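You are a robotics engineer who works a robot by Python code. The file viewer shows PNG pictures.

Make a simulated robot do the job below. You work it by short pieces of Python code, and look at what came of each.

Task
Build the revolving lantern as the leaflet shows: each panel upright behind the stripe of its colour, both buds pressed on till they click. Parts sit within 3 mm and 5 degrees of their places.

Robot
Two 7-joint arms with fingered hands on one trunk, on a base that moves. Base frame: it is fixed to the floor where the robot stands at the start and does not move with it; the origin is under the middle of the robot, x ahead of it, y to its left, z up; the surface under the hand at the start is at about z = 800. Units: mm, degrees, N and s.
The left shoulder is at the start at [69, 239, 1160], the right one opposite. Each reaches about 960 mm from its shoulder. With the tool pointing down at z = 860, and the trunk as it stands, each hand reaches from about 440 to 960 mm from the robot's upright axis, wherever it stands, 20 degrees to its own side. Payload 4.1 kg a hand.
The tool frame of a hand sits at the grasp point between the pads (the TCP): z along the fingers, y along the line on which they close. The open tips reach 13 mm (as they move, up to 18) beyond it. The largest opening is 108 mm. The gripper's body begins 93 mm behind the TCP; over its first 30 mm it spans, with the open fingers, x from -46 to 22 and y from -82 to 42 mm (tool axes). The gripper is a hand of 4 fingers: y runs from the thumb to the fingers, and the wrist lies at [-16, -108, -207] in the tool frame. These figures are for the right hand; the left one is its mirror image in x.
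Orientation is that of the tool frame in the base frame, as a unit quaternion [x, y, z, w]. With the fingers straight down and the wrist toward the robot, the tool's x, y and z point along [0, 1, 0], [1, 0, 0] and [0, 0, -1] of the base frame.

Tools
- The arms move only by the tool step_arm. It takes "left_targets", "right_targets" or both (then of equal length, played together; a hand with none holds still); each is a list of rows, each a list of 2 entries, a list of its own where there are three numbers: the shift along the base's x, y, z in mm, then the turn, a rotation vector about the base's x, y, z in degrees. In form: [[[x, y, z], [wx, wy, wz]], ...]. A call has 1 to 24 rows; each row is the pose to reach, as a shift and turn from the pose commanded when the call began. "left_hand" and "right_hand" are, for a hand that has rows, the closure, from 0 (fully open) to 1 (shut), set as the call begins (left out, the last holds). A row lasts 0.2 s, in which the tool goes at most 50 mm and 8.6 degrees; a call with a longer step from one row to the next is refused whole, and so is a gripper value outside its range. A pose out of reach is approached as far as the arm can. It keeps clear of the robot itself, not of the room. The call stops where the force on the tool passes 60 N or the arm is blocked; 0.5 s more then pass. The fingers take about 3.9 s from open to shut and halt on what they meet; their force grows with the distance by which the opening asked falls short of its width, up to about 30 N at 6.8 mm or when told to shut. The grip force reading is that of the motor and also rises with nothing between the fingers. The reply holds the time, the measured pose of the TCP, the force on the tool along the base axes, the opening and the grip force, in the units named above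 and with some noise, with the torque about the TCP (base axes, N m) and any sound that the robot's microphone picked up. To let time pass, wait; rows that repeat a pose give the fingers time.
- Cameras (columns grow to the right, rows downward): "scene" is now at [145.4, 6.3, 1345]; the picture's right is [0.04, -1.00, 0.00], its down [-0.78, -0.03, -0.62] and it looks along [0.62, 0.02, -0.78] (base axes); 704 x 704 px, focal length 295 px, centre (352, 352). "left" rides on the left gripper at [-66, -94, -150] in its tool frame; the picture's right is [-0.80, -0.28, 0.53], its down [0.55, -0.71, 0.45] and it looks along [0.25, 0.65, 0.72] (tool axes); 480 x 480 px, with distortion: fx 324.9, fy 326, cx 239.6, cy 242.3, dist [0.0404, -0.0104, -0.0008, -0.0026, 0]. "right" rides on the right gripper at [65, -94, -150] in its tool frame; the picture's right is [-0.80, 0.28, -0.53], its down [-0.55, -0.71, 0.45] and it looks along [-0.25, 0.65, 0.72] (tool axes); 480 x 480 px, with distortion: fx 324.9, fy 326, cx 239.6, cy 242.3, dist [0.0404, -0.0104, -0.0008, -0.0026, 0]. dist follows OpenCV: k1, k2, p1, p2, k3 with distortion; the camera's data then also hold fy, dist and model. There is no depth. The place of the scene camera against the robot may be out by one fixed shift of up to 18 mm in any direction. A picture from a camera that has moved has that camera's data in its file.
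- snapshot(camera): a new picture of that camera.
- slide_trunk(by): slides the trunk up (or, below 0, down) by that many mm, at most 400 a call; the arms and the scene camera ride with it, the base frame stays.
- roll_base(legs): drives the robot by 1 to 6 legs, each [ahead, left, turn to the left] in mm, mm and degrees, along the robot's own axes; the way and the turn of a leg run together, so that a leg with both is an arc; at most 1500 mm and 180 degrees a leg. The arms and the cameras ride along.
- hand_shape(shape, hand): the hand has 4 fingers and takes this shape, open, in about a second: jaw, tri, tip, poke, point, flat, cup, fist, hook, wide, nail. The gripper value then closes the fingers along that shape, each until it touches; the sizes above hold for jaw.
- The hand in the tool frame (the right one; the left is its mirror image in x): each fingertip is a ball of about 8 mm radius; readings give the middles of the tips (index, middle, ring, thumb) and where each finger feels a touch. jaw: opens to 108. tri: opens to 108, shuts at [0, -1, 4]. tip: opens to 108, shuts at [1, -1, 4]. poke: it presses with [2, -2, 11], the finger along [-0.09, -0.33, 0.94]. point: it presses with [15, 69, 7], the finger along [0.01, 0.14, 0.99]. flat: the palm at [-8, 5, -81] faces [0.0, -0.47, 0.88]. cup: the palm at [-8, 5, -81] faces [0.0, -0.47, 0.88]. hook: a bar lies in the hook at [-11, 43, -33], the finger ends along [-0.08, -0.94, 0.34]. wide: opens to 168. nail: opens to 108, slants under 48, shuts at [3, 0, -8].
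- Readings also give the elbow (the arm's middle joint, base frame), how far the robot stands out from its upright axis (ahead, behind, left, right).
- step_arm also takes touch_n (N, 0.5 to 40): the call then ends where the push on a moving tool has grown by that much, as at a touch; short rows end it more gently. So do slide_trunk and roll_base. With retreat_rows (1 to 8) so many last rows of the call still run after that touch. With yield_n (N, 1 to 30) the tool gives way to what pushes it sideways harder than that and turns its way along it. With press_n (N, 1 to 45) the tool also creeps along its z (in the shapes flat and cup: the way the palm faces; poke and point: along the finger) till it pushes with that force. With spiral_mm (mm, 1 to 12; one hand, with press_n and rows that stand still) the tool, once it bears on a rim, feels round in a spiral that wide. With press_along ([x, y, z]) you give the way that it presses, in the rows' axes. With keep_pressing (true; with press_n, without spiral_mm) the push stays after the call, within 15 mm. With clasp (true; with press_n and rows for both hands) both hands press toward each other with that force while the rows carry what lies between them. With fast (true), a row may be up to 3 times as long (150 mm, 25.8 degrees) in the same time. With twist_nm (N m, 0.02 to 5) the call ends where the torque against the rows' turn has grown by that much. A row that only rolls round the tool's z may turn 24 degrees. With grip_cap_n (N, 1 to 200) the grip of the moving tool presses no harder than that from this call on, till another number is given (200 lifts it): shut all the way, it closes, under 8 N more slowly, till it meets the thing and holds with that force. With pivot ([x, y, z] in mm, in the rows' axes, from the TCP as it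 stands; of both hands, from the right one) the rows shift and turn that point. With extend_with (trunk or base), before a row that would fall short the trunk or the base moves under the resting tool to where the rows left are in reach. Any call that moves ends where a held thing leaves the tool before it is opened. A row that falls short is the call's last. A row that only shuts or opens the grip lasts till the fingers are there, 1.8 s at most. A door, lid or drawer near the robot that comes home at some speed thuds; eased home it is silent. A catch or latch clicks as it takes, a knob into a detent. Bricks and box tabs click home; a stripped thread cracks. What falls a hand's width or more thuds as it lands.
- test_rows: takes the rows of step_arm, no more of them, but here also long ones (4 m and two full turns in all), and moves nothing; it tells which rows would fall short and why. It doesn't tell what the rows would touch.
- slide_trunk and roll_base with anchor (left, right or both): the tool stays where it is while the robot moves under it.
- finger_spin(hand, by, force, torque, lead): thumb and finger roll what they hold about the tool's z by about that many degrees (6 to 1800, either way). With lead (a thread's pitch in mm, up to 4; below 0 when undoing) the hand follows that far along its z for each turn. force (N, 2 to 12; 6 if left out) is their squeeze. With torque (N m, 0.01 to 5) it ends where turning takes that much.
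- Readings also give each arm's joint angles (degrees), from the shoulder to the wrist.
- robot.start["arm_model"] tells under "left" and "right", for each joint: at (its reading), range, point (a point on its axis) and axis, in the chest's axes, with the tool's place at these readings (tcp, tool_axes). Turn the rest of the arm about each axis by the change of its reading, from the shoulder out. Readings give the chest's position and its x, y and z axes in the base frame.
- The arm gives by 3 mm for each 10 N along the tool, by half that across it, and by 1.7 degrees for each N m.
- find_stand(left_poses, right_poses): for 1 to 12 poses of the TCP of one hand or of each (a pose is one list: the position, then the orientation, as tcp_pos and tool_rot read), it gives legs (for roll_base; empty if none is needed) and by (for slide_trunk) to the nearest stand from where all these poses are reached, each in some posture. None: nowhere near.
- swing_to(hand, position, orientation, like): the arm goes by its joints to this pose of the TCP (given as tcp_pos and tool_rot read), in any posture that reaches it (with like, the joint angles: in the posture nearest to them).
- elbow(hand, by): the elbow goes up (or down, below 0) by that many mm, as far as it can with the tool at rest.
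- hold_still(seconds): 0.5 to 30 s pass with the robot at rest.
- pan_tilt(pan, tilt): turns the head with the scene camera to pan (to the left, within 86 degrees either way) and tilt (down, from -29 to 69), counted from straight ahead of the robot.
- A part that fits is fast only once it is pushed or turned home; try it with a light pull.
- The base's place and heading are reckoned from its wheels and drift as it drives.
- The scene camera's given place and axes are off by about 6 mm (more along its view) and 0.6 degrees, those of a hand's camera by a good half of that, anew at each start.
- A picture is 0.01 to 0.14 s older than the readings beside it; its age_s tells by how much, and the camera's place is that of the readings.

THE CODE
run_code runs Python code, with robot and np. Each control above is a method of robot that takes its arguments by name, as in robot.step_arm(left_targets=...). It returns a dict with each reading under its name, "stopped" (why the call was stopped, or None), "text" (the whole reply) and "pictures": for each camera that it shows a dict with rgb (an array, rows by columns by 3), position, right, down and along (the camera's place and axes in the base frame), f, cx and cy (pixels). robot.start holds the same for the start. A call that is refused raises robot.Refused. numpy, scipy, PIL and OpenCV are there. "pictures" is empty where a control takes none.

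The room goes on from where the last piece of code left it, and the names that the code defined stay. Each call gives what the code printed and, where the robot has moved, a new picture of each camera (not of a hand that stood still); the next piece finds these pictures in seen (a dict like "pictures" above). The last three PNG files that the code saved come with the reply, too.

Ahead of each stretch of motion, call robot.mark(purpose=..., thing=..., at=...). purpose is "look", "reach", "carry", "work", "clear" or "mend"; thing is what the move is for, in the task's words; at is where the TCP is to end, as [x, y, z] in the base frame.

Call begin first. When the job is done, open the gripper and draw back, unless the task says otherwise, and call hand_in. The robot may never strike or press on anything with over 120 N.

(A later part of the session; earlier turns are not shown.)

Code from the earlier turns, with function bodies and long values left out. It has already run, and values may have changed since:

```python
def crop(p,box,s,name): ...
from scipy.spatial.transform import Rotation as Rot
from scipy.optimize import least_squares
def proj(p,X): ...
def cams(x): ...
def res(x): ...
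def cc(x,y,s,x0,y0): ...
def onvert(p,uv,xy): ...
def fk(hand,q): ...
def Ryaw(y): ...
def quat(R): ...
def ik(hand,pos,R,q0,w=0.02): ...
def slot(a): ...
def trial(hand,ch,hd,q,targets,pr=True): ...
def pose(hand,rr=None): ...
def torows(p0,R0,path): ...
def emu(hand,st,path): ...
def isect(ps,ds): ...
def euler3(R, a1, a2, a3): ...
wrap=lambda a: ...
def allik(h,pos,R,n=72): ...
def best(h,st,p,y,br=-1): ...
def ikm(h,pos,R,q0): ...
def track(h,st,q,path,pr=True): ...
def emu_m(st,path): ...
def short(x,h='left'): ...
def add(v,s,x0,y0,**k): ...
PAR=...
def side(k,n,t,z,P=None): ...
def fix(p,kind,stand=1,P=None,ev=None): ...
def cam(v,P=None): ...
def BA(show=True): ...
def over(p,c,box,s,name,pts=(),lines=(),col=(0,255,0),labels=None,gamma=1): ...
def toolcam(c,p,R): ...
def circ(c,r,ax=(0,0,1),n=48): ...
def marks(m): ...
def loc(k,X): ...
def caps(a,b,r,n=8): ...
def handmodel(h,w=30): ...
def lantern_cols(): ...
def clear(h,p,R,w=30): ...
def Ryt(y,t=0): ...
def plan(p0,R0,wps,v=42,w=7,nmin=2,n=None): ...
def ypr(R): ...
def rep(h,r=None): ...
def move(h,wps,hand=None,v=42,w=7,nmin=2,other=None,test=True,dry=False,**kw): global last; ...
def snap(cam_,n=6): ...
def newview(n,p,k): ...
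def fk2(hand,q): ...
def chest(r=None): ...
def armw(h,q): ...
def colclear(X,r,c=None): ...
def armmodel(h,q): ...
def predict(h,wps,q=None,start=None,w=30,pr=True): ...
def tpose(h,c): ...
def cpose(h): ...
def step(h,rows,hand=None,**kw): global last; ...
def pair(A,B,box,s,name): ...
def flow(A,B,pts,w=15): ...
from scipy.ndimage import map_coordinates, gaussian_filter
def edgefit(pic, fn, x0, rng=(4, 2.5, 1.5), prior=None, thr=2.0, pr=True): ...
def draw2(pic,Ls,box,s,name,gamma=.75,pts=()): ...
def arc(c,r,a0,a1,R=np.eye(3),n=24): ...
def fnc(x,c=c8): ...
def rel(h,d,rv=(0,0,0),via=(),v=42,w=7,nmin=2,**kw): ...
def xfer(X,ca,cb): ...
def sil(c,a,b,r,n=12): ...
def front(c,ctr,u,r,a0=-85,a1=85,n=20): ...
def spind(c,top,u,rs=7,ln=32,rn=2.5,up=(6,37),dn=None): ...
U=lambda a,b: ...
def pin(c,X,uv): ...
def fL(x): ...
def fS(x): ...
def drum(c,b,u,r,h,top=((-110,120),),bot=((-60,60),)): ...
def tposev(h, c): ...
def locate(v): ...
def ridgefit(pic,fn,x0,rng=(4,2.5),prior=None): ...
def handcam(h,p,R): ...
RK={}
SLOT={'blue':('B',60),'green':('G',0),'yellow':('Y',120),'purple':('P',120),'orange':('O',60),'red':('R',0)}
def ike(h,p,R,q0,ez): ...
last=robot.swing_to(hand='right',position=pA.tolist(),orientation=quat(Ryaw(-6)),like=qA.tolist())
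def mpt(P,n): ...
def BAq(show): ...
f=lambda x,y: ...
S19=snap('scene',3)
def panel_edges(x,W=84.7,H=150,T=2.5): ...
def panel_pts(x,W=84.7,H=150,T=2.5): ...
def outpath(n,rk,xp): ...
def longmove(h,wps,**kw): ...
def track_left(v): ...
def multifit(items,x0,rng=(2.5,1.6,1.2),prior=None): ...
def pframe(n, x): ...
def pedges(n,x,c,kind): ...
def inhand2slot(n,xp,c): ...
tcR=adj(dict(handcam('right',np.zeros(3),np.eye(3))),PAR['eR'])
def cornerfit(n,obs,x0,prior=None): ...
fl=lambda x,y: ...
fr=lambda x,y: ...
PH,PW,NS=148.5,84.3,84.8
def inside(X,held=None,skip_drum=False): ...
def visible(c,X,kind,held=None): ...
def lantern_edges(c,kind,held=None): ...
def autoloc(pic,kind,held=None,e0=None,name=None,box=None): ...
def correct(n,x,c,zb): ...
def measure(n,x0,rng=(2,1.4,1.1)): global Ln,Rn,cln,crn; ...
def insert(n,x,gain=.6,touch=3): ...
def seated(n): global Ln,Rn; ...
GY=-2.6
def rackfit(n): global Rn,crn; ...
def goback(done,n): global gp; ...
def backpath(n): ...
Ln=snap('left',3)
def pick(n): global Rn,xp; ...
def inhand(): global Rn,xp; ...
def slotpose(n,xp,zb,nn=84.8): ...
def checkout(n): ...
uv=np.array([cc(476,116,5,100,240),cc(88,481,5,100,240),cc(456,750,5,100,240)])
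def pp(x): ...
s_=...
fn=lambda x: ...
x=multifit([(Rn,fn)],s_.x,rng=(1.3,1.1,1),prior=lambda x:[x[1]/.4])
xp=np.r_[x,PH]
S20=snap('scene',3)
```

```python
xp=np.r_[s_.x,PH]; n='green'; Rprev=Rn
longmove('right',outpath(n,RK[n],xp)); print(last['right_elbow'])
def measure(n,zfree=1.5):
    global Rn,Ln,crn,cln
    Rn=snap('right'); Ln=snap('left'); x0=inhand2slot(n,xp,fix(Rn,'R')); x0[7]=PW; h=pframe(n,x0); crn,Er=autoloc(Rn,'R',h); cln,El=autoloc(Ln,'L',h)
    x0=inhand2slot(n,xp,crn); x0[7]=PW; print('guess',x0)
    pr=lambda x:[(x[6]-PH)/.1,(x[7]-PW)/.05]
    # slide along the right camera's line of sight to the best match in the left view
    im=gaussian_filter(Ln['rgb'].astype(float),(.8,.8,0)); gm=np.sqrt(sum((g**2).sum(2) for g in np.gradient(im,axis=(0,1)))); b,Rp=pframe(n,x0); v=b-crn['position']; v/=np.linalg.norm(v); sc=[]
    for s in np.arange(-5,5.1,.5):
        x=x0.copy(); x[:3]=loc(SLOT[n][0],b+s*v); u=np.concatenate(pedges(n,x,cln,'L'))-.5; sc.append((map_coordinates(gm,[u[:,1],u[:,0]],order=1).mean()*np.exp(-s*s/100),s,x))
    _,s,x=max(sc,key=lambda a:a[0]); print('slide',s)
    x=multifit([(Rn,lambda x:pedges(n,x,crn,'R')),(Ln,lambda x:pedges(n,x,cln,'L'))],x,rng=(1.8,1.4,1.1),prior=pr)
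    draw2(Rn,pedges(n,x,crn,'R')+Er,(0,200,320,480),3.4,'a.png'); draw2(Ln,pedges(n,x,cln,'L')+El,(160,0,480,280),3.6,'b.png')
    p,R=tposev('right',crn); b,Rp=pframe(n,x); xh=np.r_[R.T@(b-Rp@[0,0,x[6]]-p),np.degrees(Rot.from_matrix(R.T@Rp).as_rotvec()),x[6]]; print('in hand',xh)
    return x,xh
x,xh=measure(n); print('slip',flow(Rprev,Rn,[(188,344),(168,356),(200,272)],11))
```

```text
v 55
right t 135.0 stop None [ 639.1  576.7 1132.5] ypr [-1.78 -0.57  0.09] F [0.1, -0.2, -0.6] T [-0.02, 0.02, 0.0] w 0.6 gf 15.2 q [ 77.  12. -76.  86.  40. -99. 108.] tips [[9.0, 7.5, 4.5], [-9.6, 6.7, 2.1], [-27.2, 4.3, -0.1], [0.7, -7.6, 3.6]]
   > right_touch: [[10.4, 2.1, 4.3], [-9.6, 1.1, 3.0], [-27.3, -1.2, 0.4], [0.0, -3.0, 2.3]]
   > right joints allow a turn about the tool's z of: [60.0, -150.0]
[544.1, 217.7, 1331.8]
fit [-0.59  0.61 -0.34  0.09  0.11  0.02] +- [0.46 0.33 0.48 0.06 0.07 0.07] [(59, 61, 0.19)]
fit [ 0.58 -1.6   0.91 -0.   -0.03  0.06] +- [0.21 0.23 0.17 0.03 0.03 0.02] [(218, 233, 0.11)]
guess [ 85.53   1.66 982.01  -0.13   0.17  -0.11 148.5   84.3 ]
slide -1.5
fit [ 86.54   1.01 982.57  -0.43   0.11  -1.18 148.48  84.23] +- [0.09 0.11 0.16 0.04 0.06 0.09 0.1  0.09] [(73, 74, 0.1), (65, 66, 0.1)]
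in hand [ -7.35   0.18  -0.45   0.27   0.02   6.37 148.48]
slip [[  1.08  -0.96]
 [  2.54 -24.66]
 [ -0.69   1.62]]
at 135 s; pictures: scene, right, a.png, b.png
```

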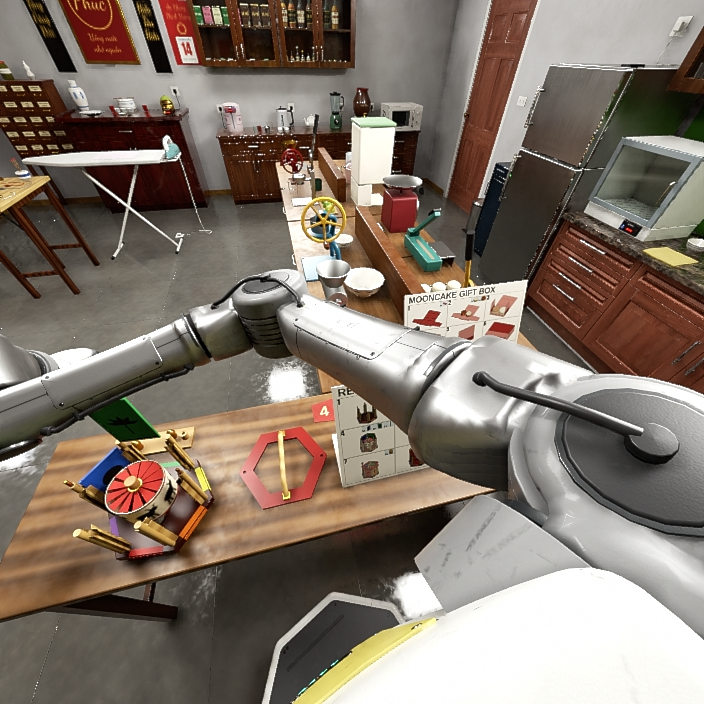

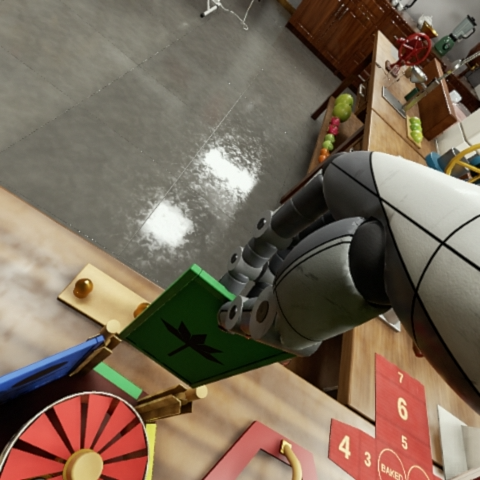

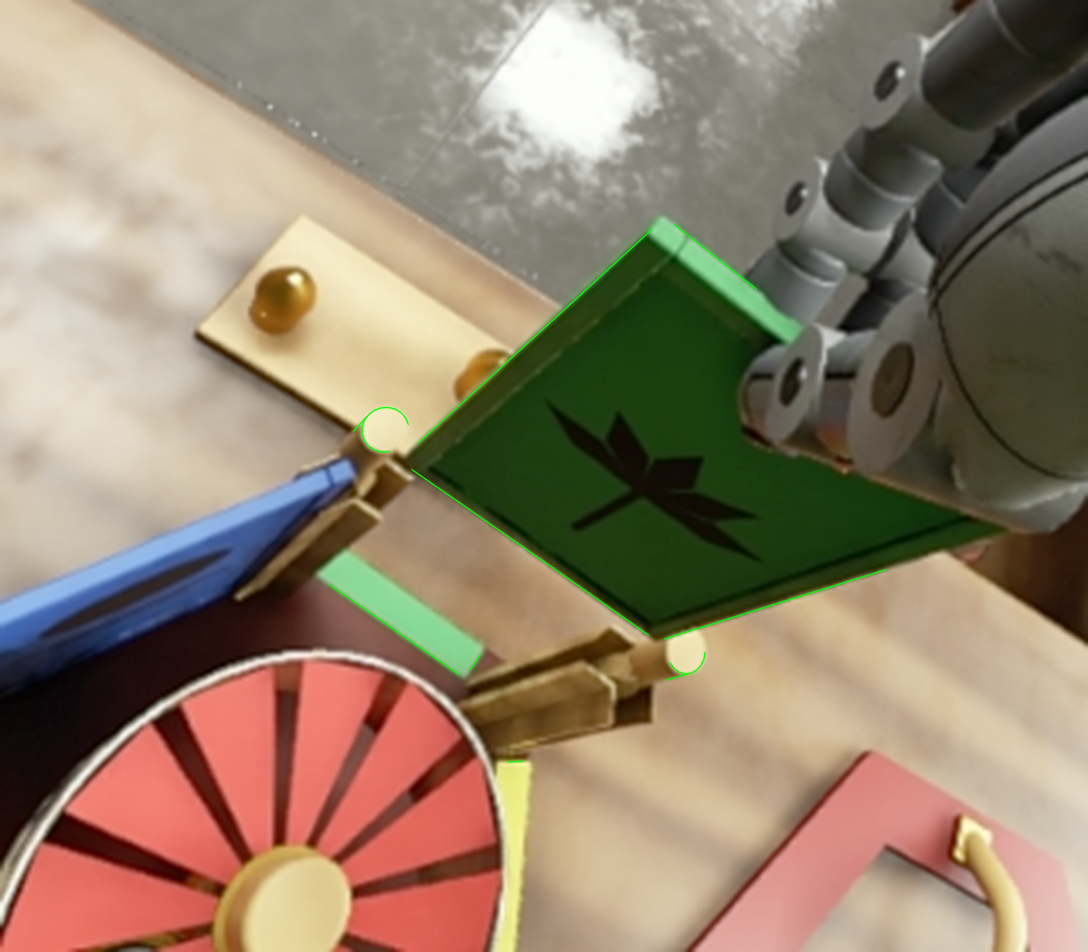

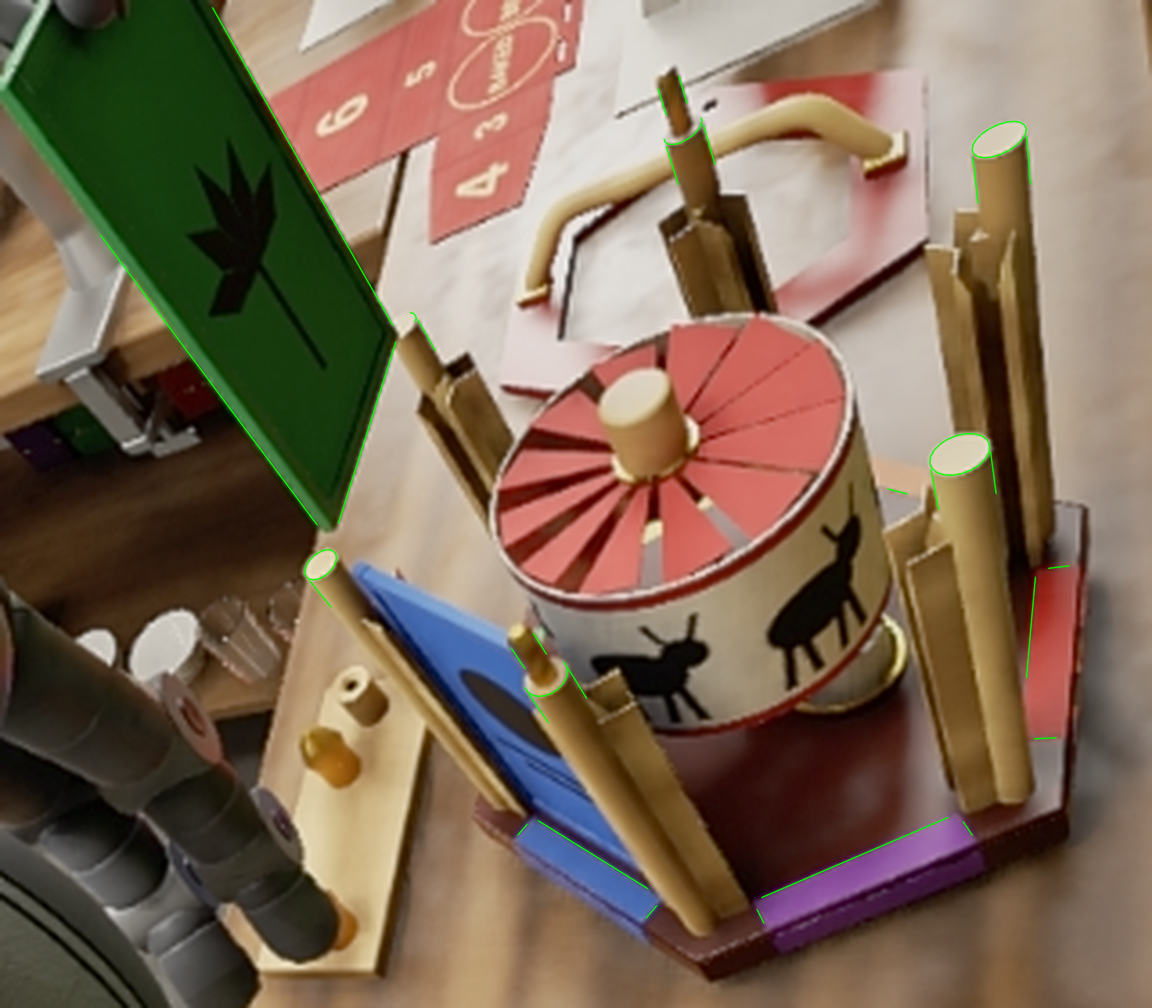

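```python
insert(n,x); seated(n)
```

```text
[-1.11 -0.64  0.  ] [-0.02  0.26 -0.71] [-0.59 -0.6  -0.  ]
  pred [639. 577. 977.] [ 67.   6. -87.  70.  32. -84. 111.] elbow [ 510.  231. 1256.] arm 148 hand 16 leaflet 145
right t 143.0 stop stopped in row 24 (right hand): the force on the tool changed by as much as was asked; the commanded pose now lies on the row's line, as far along as the tool got [637.  575.4 975.5] ypr [-2.59 -0.41 -0.23] F [2.3, -0.4, -1.4] T [-0.04, -0.06, 0.07] w 1.2 gf 15.2 q [ 67.   6. -86.  72.  32. -85. 112.] tips [[7.8, 7.5, 3.8], [-9.6, 6.7, 2.1], [-27.2, 4.3, -0.1], [1.5, -9.2, 2.4]]
   > right_touch: [[8.4, 3.0, 4.6], [-10.0, 0.7, 2.8], [-27.3, -1.8, -0.4], [0.3, -2.8, 3.1]]
   > right joints allow a turn about the tool's z of: [40.0, -80.0]
   > stopped in row 24 (right hand): the force on the tool changed by as much as was asked; the commanded pose now lies on the row's line, as far along as the tool got
went 157.0 of 155.437618512134
fit [-1.64  0.6   0.68 -0.1  -0.1  -0.02] +- [0.6  0.53 0.91 0.16 0.18 0.13] [(29, 31, 0.19)]
fit [ 0.46 -1.37  1.01  0.02 -0.01  0.05] +- [0.22 0.23 0.17 0.03 0.03 0.02] [(218, 243, 0.11)]
at 143 s; pictures: scene, right, a.png, b.png
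```

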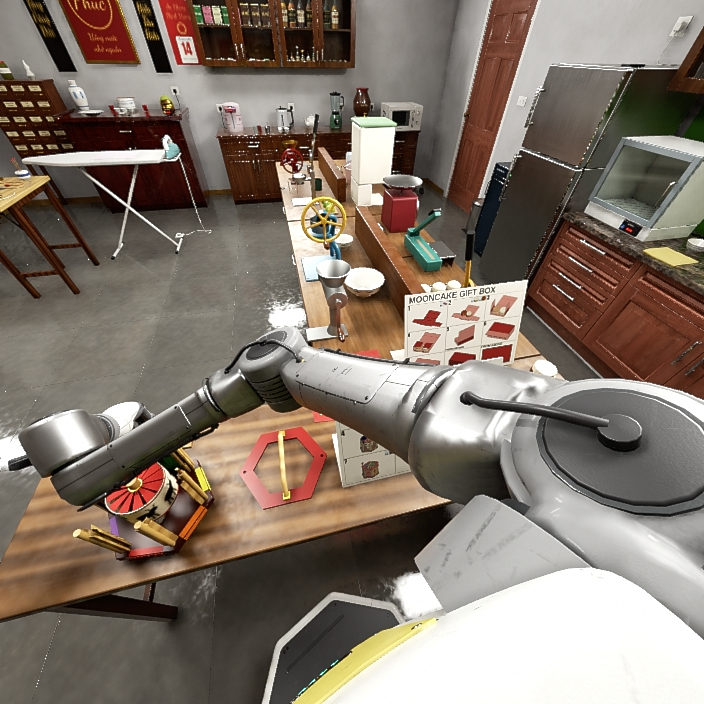

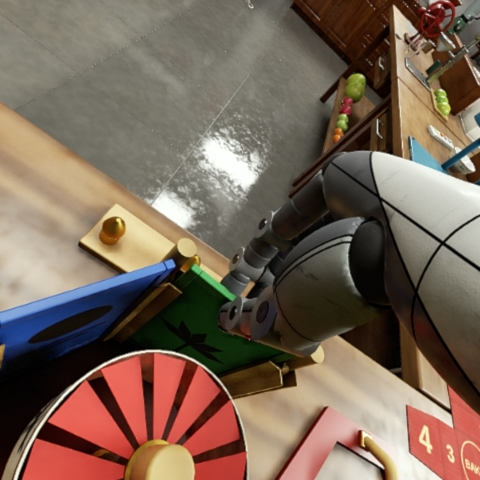

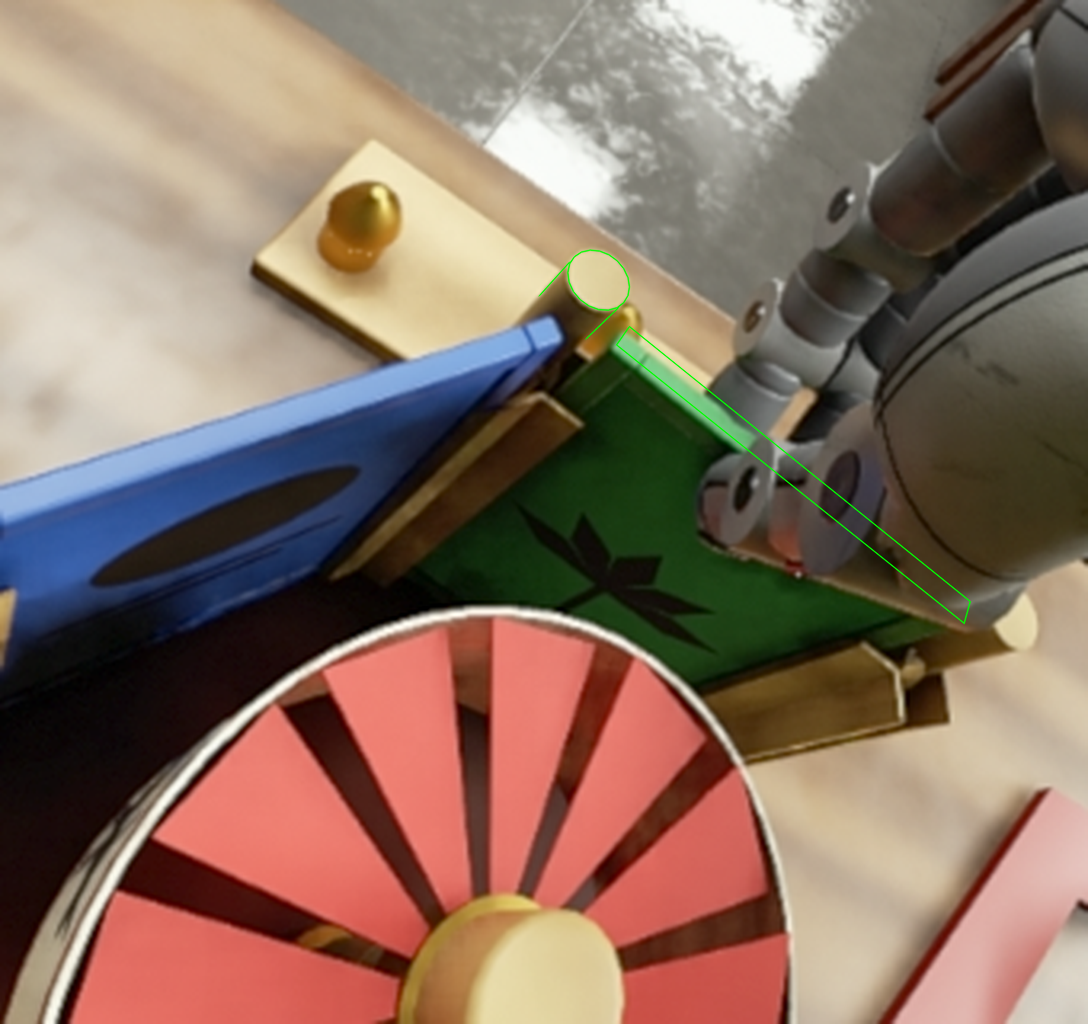

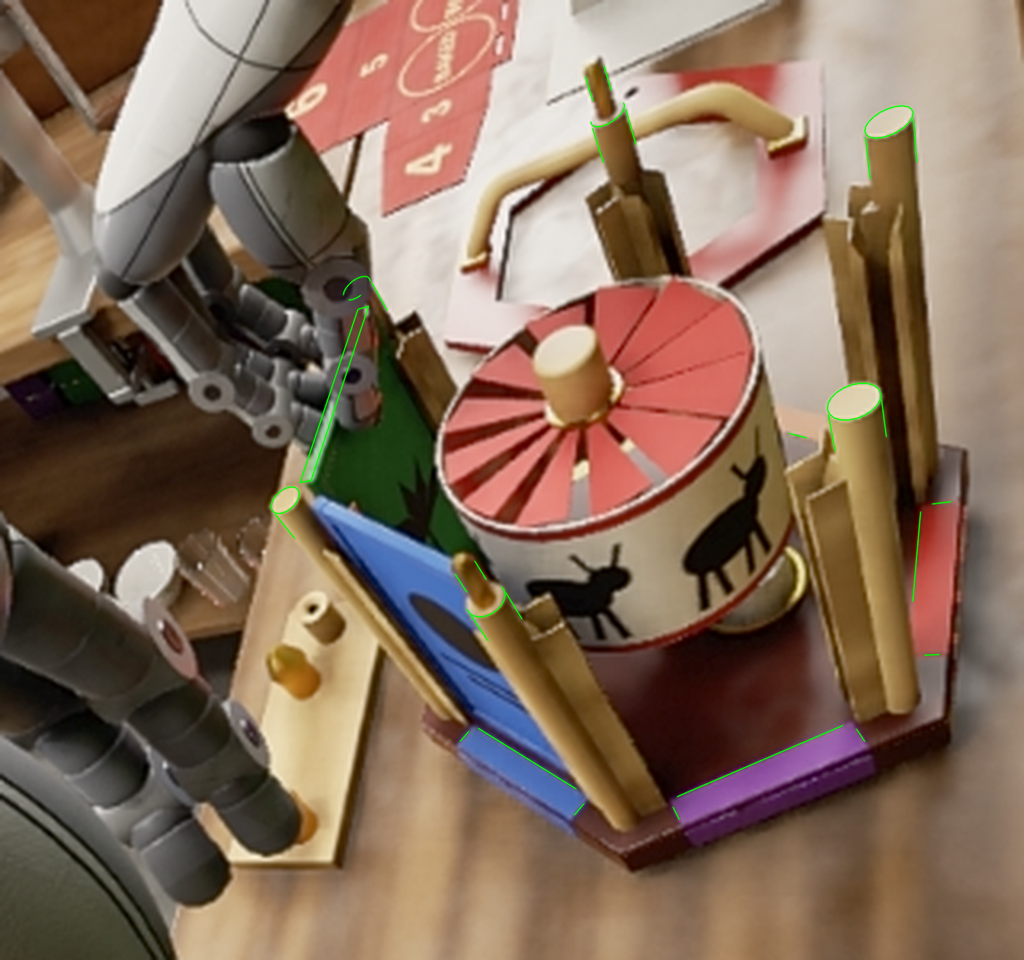

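```python
goback('green','yellow')
Ln=snap('left',3); crop(Ln,(200,0,480,290),3,'b.png')
```

```text
pred [ 637.  575. 1048.] [ 71.   9. -82.  79.  36. -92. 110.] elbow [ 530.  225. 1286.] arm 161 hand 18 leaflet 146
  pred [ 663.  505. 1120.] [ 72.  22. -76.  96.  39. -99. 108.] elbow [ 570.  153. 1319.] arm 222 hand 70 leaflet 162
  pred [ 715.  230. 1155.] [ 60.  62. -69. 125.  40. -90.  99.] elbow [ 549. -118. 1362.] arm 279 hand 132 leaflet 174
  pred [ 700. -130. 1160.] [ 35. 113. -70. 124.  40. -34.  86.] elbow [ 334. -288. 1538.] arm 409 hand 333 leaflet 210
  pred [ 576. -395. 1125.] [  76.  129. -136.   96.    7.   11.   96.] elbow [ 217. -309. 1539.] arm 682 hand 619 leaflet 212
  pred [ 532. -444. 1034.] [ 110.  133. -171.   83.   13.   14.   80.] elbow [ 200. -322. 1459.] arm 715 hand 835 leaflet 215
  pred [ 532. -444.  994.] [ 122.  135. -182.   78.   14.   14.   77.] elbow [ 204. -322. 1423.] arm 711 hand 850 leaflet 193
right t 144.8 stop None [636.6 577.1 976.4] ypr [-2.59 -0.41 -0.23] F [0.6, 1.0, -0.1] T [0.02, 0.01, -0.05] w 13.0 gf 0.0 q [ 67.   6. -86.  72.  32. -85. 111.] tips [[7.8, 15.3, 4.0], [-10.5, 14.1, 3.5], [-26.6, 15.3, 1.0], [0.4, -16.1, 3.4]]
   > left_mean force: [-0.16, -0.22, -0.18]
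   > right_mean force: [0.63, -0.07, 0.11]
   > right joints allow a turn about the tool's z of: [40.0, -80.0]
v 58
right t 150.4 stop None [ 531.6 -448.2  993.6] ypr [-2.43  0.16 -0.  ] F [0.5, 0.1, 0.2] T [-0.03, -0.01, -0.02] w 13.0 gf 0.0 q [  56.  105. -144.   91.   93.   32.   25.] tips [[7.6, 13.5, 3.9], [-10.5, 14.1, 3.5], [-26.6, 15.3, 1.0], [0.4, -16.1, 3.4]]
   > right joints allow a turn about the tool's z of: [10.0, -90.0]
[348.1, -298.0, 1495.3]
fit [ 533.4  -450.17    0.21] +- [0.11 0.07 0.24] [(40, 46, 0.07)]
moved by [ 1.53 -1.81]
at 150 s; pictures: scene, right, a.png, b.png
```

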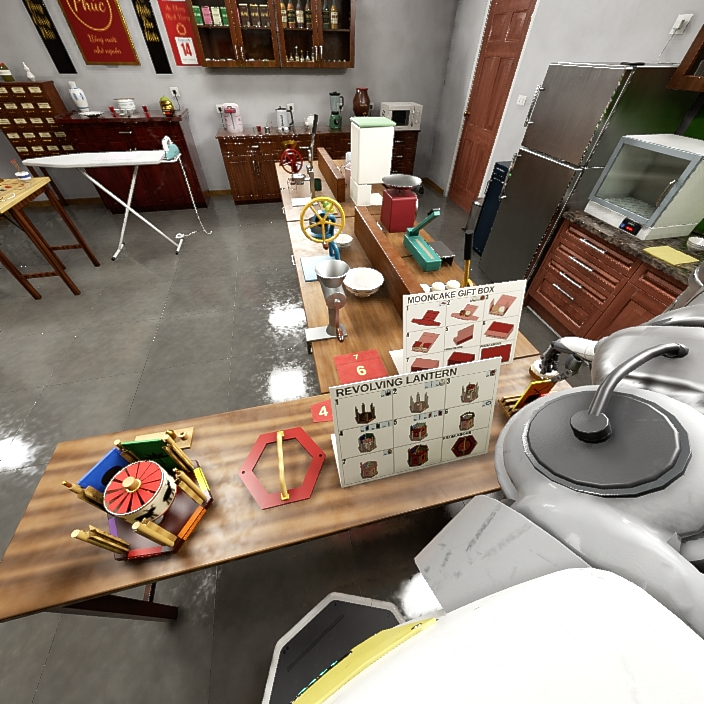

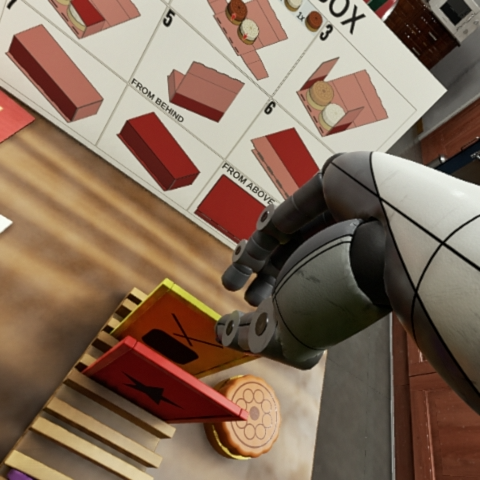

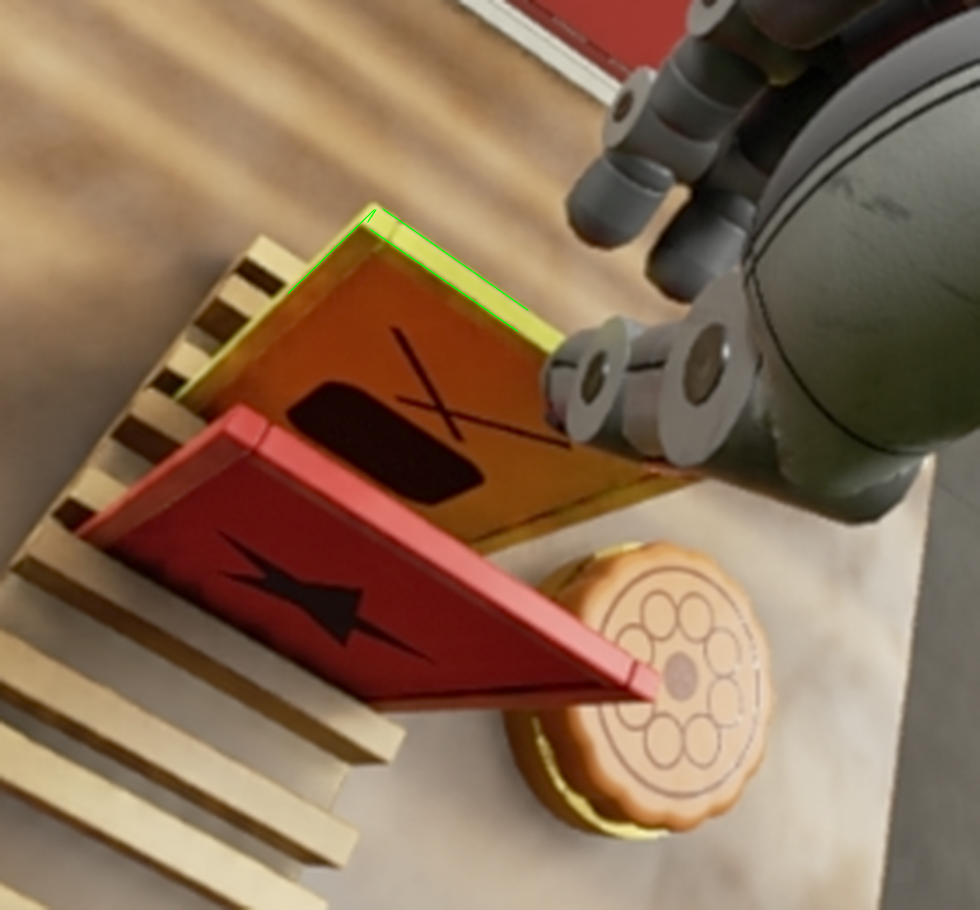

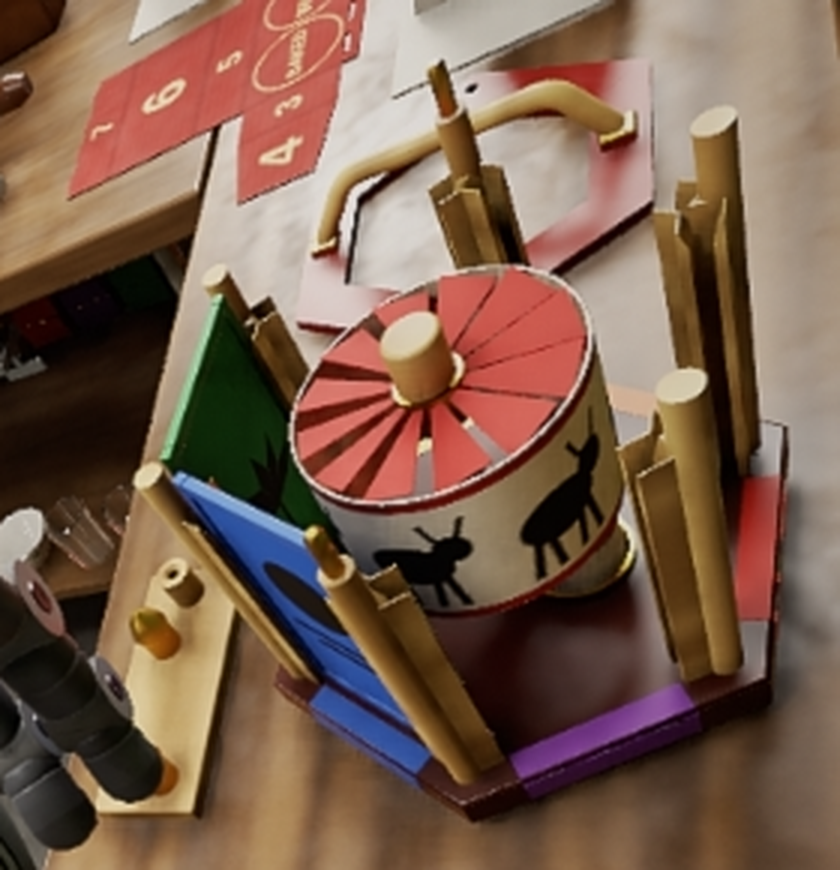

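```python
def fulltest(n):
    xp_=np.array([-4.3,0,-6.5,0,0,5.5,PH]); g=gp+Ryaw(GY)@[4,.3,7.3]
    P_=[(g,Ryaw(GY)),(g+[0,0,162],Ryaw(GY))]+outpath(n,RK[n],xp_); P_=P_+[(P_[-1][0]-[0,0,160],P_[-1][1])]
    predict('right',P_,w=10); print(robot.test_rows(right_targets=torows(*pose('right'),P_))['text'])
fulltest('yellow')
```

```text
pred [ 534. -446.  956.] [  52.   98. -144.   88.  101.   36.   23.] elbow [ 380. -292. 1461.] arm 685 hand 846 leaflet 166
  pred [ 534. -446. 1118.] [  51.  126. -123.   99.   56.   17.   53.] elbow [ 243. -301. 1570.] arm 689 hand 848 leaflet 171
  pred [ 643. -385. 1158.] [ 31. 121. -95.  92.  28.  20.  82.] elbow [ 292. -294. 1569.] arm 716 hand 850 leaflet 248
  pred [ 712. -150. 1175.] [  8. 112. -45.  95. -30.  24. 126.] elbow [ 339. -292. 1533.] arm 708 hand 655 leaflet 235
  pred [ 722.  150. 1178.] [ 46.  76. -46.  93. -78.  55. 151.] elbow [ 487. -213. 1379.] arm 532 hand 394 leaflet 235
  pred [ 662.  366. 1182.] [ 63.  49. -54.  84. -81.  65. 141.] elbow [ 574.  -44. 1341.] arm 428 hand 227 leaflet 197
  pred [ 579.  503. 1168.] [ 70.  30. -59.  75. -81.  68. 134.] elbow [ 581.   90. 1327.] arm 353 hand 161 leaflet 184
  pred [ 579.  503. 1126.] [ 66.  29. -60.  74. -83.  65. 132.] elbow [ 575.   89. 1304.] arm 313 hand 121 leaflet 161
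  pred [579. 503. 966.] [ 56.  22. -64.  61. -86.  57. 117.] elbow [ 535.  102. 1222.] arm 172 hand 4 leaflet 51
every row is in reach
right fingertips at the last pose, as now bent (base frame): [[567.0, 515.0, 962.0], [583.0, 523.0, 962.0], [598.0, 532.0, 966.0], [587.0, 492.0, 963.0]]
at 150 s; pictures: scene
```

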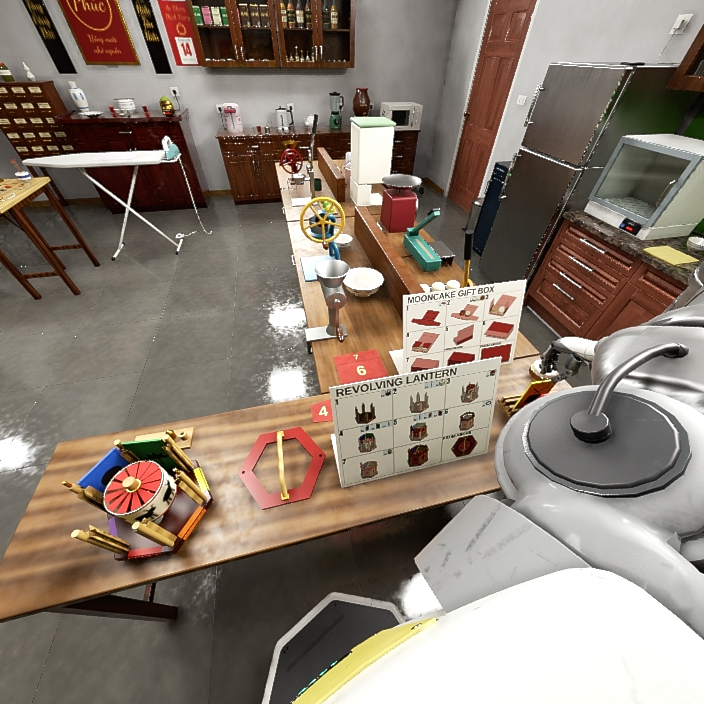

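```python
def pick(n):
    global xp,Rn
    p,R=tposev('right',crn); Rg=Ryaw(GY); d=gp+Rg@[4,0.3,7.3]-p; rv=np.degrees(Rot.from_matrix(Rg@R.T).as_rotvec())*.6; print(d,rv); assert np.linalg.norm(d[:2])<8
    rel('right',d,rv,via=[([d[0],d[1],-14],rv)],v=13,touch_n=3); assert last['stopped'] is None and 'right_touch' not in last
    g=rackfit(n); p,R=tposev('right',crn); l=R.T@(g-p); print('top edge in tool',l); assert abs(l[1])<2.5 and abs(l[0]+4)<3.5
    step('right',[[0,0,0]],hand=1.0,grip_cap_n=15)
    assert 'right_touch' in last
    robot.mark(purpose="carry",thing=n+" panel",at=side(SLOT[n][0],NS,0,969).round().tolist())
    step('right',[[0,0,z] for z in (3,8,15,24,38,60,92,125,150,162)])
    inhand()
n='yellow'; pick(n); checkout(n)
```

```text
[  2.3    1.3  -36.57] [ 0.02  0.04 -0.03]
right t 153.2 stop None [ 533.1 -443.5  957.7] ypr [-2.43  0.24 -0.09] F [-0.1, -0.2, 0.0] T [-0.04, 0.05, 0.03] w 13.0 gf 0.0 q [  43.  100. -133.   89.   99.   34.   23.] tips [[7.6, 13.5, 3.9], [-10.5, 14.1, 3.5], [-26.6, 15.3, 1.0], [0.4, -16.1, 3.4]]
   > right joints allow a turn about the tool's z of: [30.0, -80.0]
fit [ 533.52 -450.94    0.42] +- [0.11 0.06 0.23] [(40, 46, 0.08)]
moved by [ 1.65 -2.58]
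top edge in tool [-7.58 -0.48 -6.83]
Traceback (most recent call last):
  File "code83", line 12, in <module>
    n='yellow'; pick(n); checkout(n)
                ~~~~^^^
  File "code83", line 6, in pick
    g=rackfit(n); p,R=tposev('right',crn); l=R.T@(g-p); print('top edge in tool',l); assert abs(l[1])<2.5 and abs(l[0]+4)<3.5
                                                                                            ^^^^^^^^^^^^^^^^^^^^^^^^^^^^^^^^^
AssertionError
at 153 s; pictures: scene, right, a.png
```

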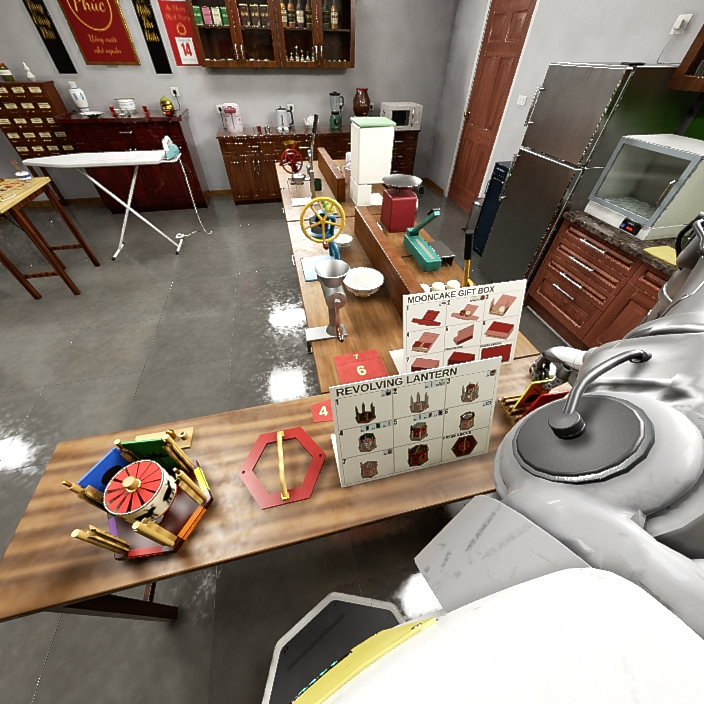

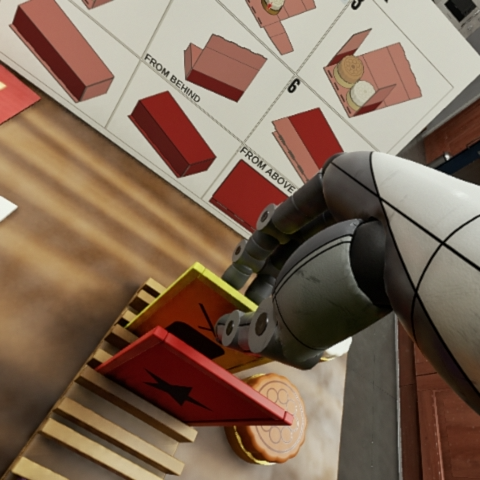

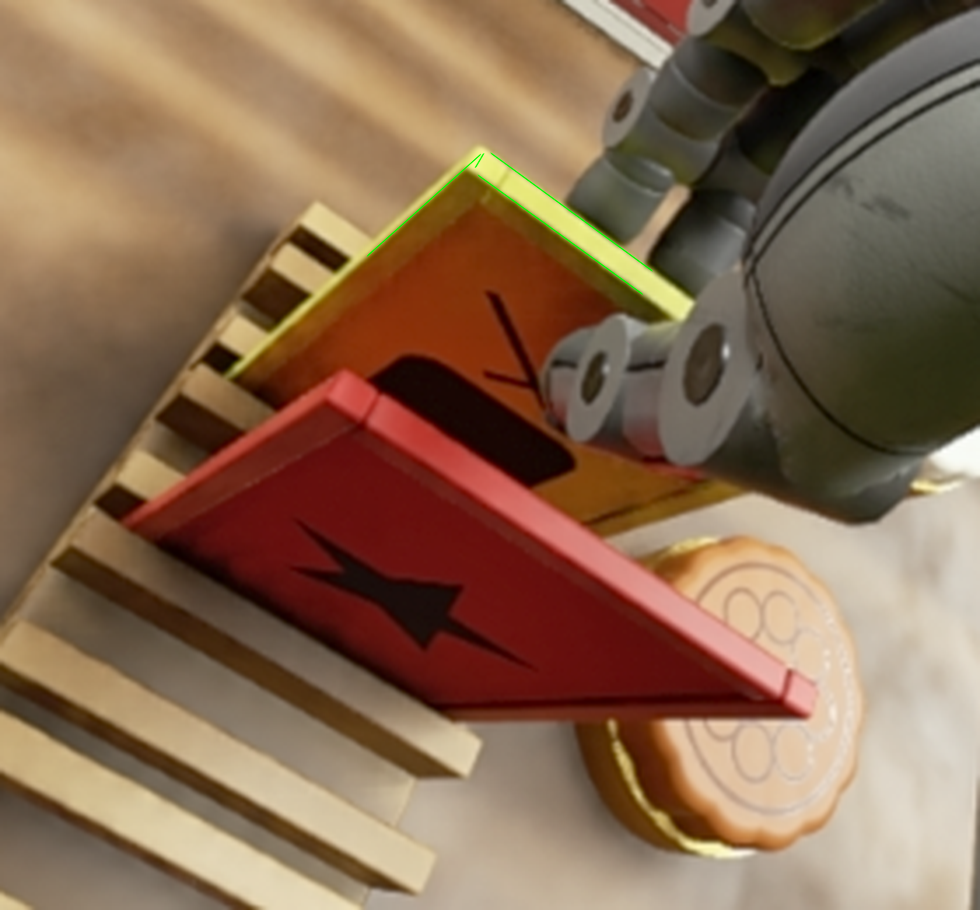

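```python
def griplift(n):
    step('right',[[0,0,0]],hand=1.0,grip_cap_n=15)
    assert 'right_touch' in last
    robot.mark(purpose="carry",thing=n+" panel",at=side(SLOT[n][0],NS,0,969).round().tolist())
    step('right',[[0,0,z] for z in (3,8,15,24,38,60,92,125,150,162)])
    inhand()
griplift(n); checkout(n)
```

```text
right t 154.7 stop None [ 533.3 -443.7  956.7] ypr [-2.43  0.16 -0.  ] F [-0.3, 0.5, 0.5] T [0.02, 0.03, 0.07] w 0.7 gf 15.0 q [  43.  100. -133.   88.   98.   34.   23.] tips [[8.1, 8.2, 3.4], [-10.2, 7.0, 3.6], [-28.9, 4.8, 1.0], [0.7, -8.7, 3.1]]
   > left_mean force: [0.08, -0.11, 0.01]
   > right_mean force: [-0.18, -0.1, 0.19]
   > right_touch: [[8.6, 3.0, 4.0], [-9.4, 1.2, 3.4], [-27.0, -0.1, 1.3], [1.1, -3.0, 3.0]]
   > right joints allow a turn about the tool's z of: [30.0, -80.0]
right t 158.0 stop None [ 534.  -443.6 1119.2] ypr [-2.59  0.24  0.08] F [-0.1, -0.1, -0.3] T [-0.02, 0.0, 0.0] w 0.0 gf 14.6 q [  37.  124. -113.  100.   65.   21.   47.] tips [[7.8, 8.0, 5.5], [-10.2, 7.0, 3.6], [-27.5, 4.0, 0.1], [0.6, -8.1, 3.5]]
   > right_touch: [[9.1, 3.6, 3.5], [-8.5, 0.7, 4.1], [-26.9, -1.8, 0.1], [0.0, -2.3, 3.5]]
   > right joints allow a turn about the tool's z of: [0.0, -320.0]
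fit [-5.72 -2.17 -8.38  2.16 -1.07  3.83] +- [0.13 0.27 0.54 0.07 0.06 0.18] [(74, 90, 0.09)]
  pred [ 643. -385. 1158.] [ 22. 121. -87.  92.  34.  20.  78.] elbow [ 299. -287. 1574.] arm 715 hand 849 leaflet 247
  pred [ 712. -150. 1175.] [-17. 116. -25.  96. -16.  21. 116.] elbow [ 345. -279. 1551.] arm 712 hand 655 leaflet 235
  pred [ 722.  150. 1178.] [-68. 143.  34.  97.  -0.  20.  99.] elbow [ 479. -137. 1571.] arm 556 hand 394 leaflet 249
  pred [ 661.  367. 1182.] [-71. 166.  46.  87.   2.  30.  93.] elbow [ 530.   17. 1559.] arm 430 hand 226 leaflet 263
  pred [ 577.  504. 1166.] [-74. 183.  53.  78.   4.  36.  89.] elbow [ 530.  129. 1526.] arm 341 hand 160 leaflet 284
  pred [ 577.  504. 1124.] [-78. 185.  53.  76.   4.  34.  86.] elbow [ 536.  134. 1496.] arm 302 hand 119 leaflet 304
  pred [577. 504. 964.] [-97. 194.  53.  61.   5.  31.  75.] elbow [ 530.  158. 1366.] arm 167 hand 5 leaflet 169
every row is in reach
right fingertips at the last pose, as now bent (base frame): [[567.0, 509.0, 959.0], [583.0, 515.0, 960.0], [600.0, 520.0, 963.0], [580.0, 497.0, 960.0]]
at 158 s; pictures: scene, right, a.png, b.png
```

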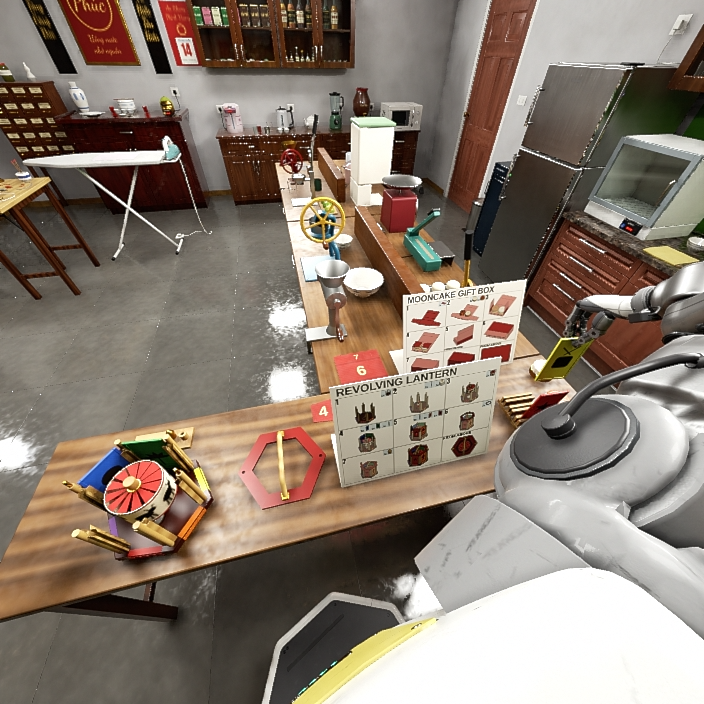

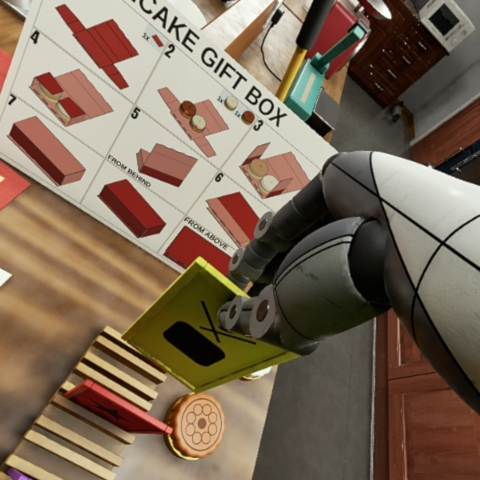

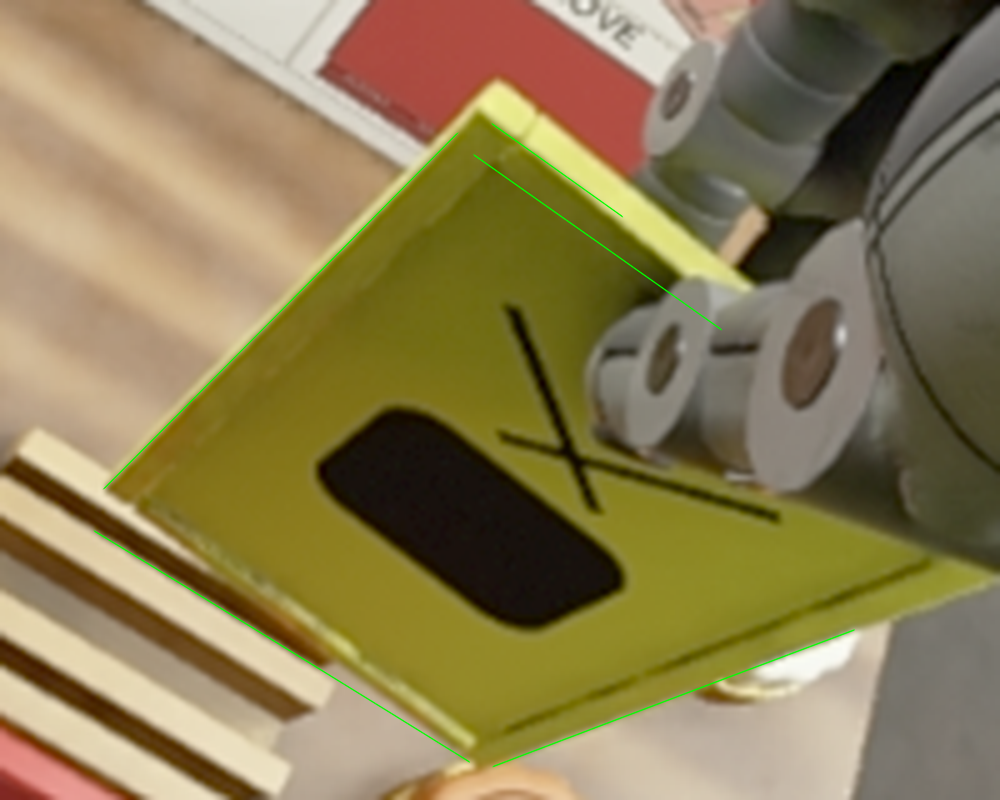

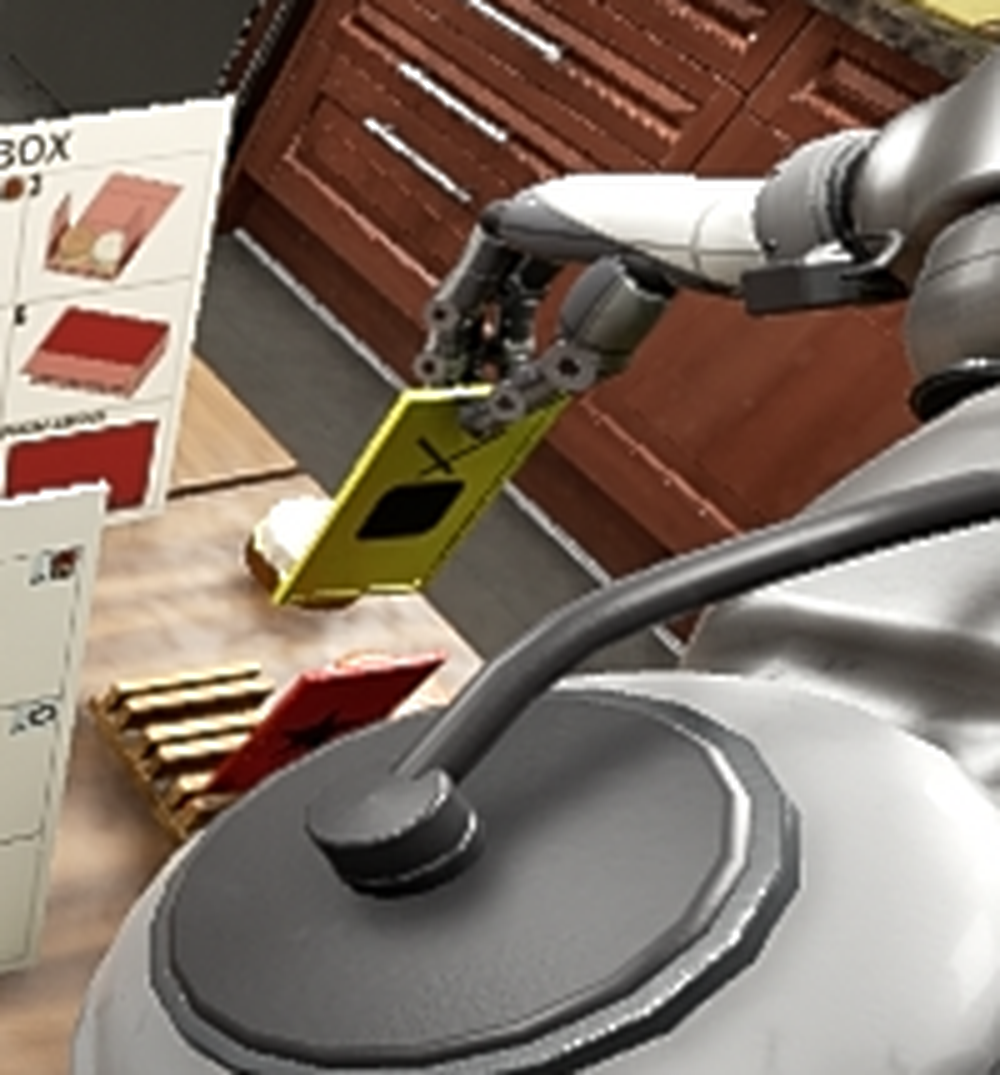

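```python
import inspect
from scipy.optimize import least_squares
uv=np.array([cc(497,78,5,100,240),cc(105,492,5,100,240),cc(478,768,5,100,240)])
s_=least_squares(lambda x:np.r_[(proj(tcR,pp(x))-uv).ravel(),(x[:3]-[-6.5,0,-6.8])/[1,.4,1],(x[3:]-[0,0,6])/3],[-6.5,0,-6.8,0,0,6.])
xp=np.r_[s_.x,PH]
print(xp.round(2), s_.fun.round(2))
```

```text
[ -5.86   0.18  -7.29   1.65  -1.26   8.57 148.5 ] [-0.    0.95 -0.52 -0.78  0.48  0.5   0.64  0.44 -0.49  0.55 -0.42  0.86]
at 158 s; pictures: none, as the robot has not moved
```

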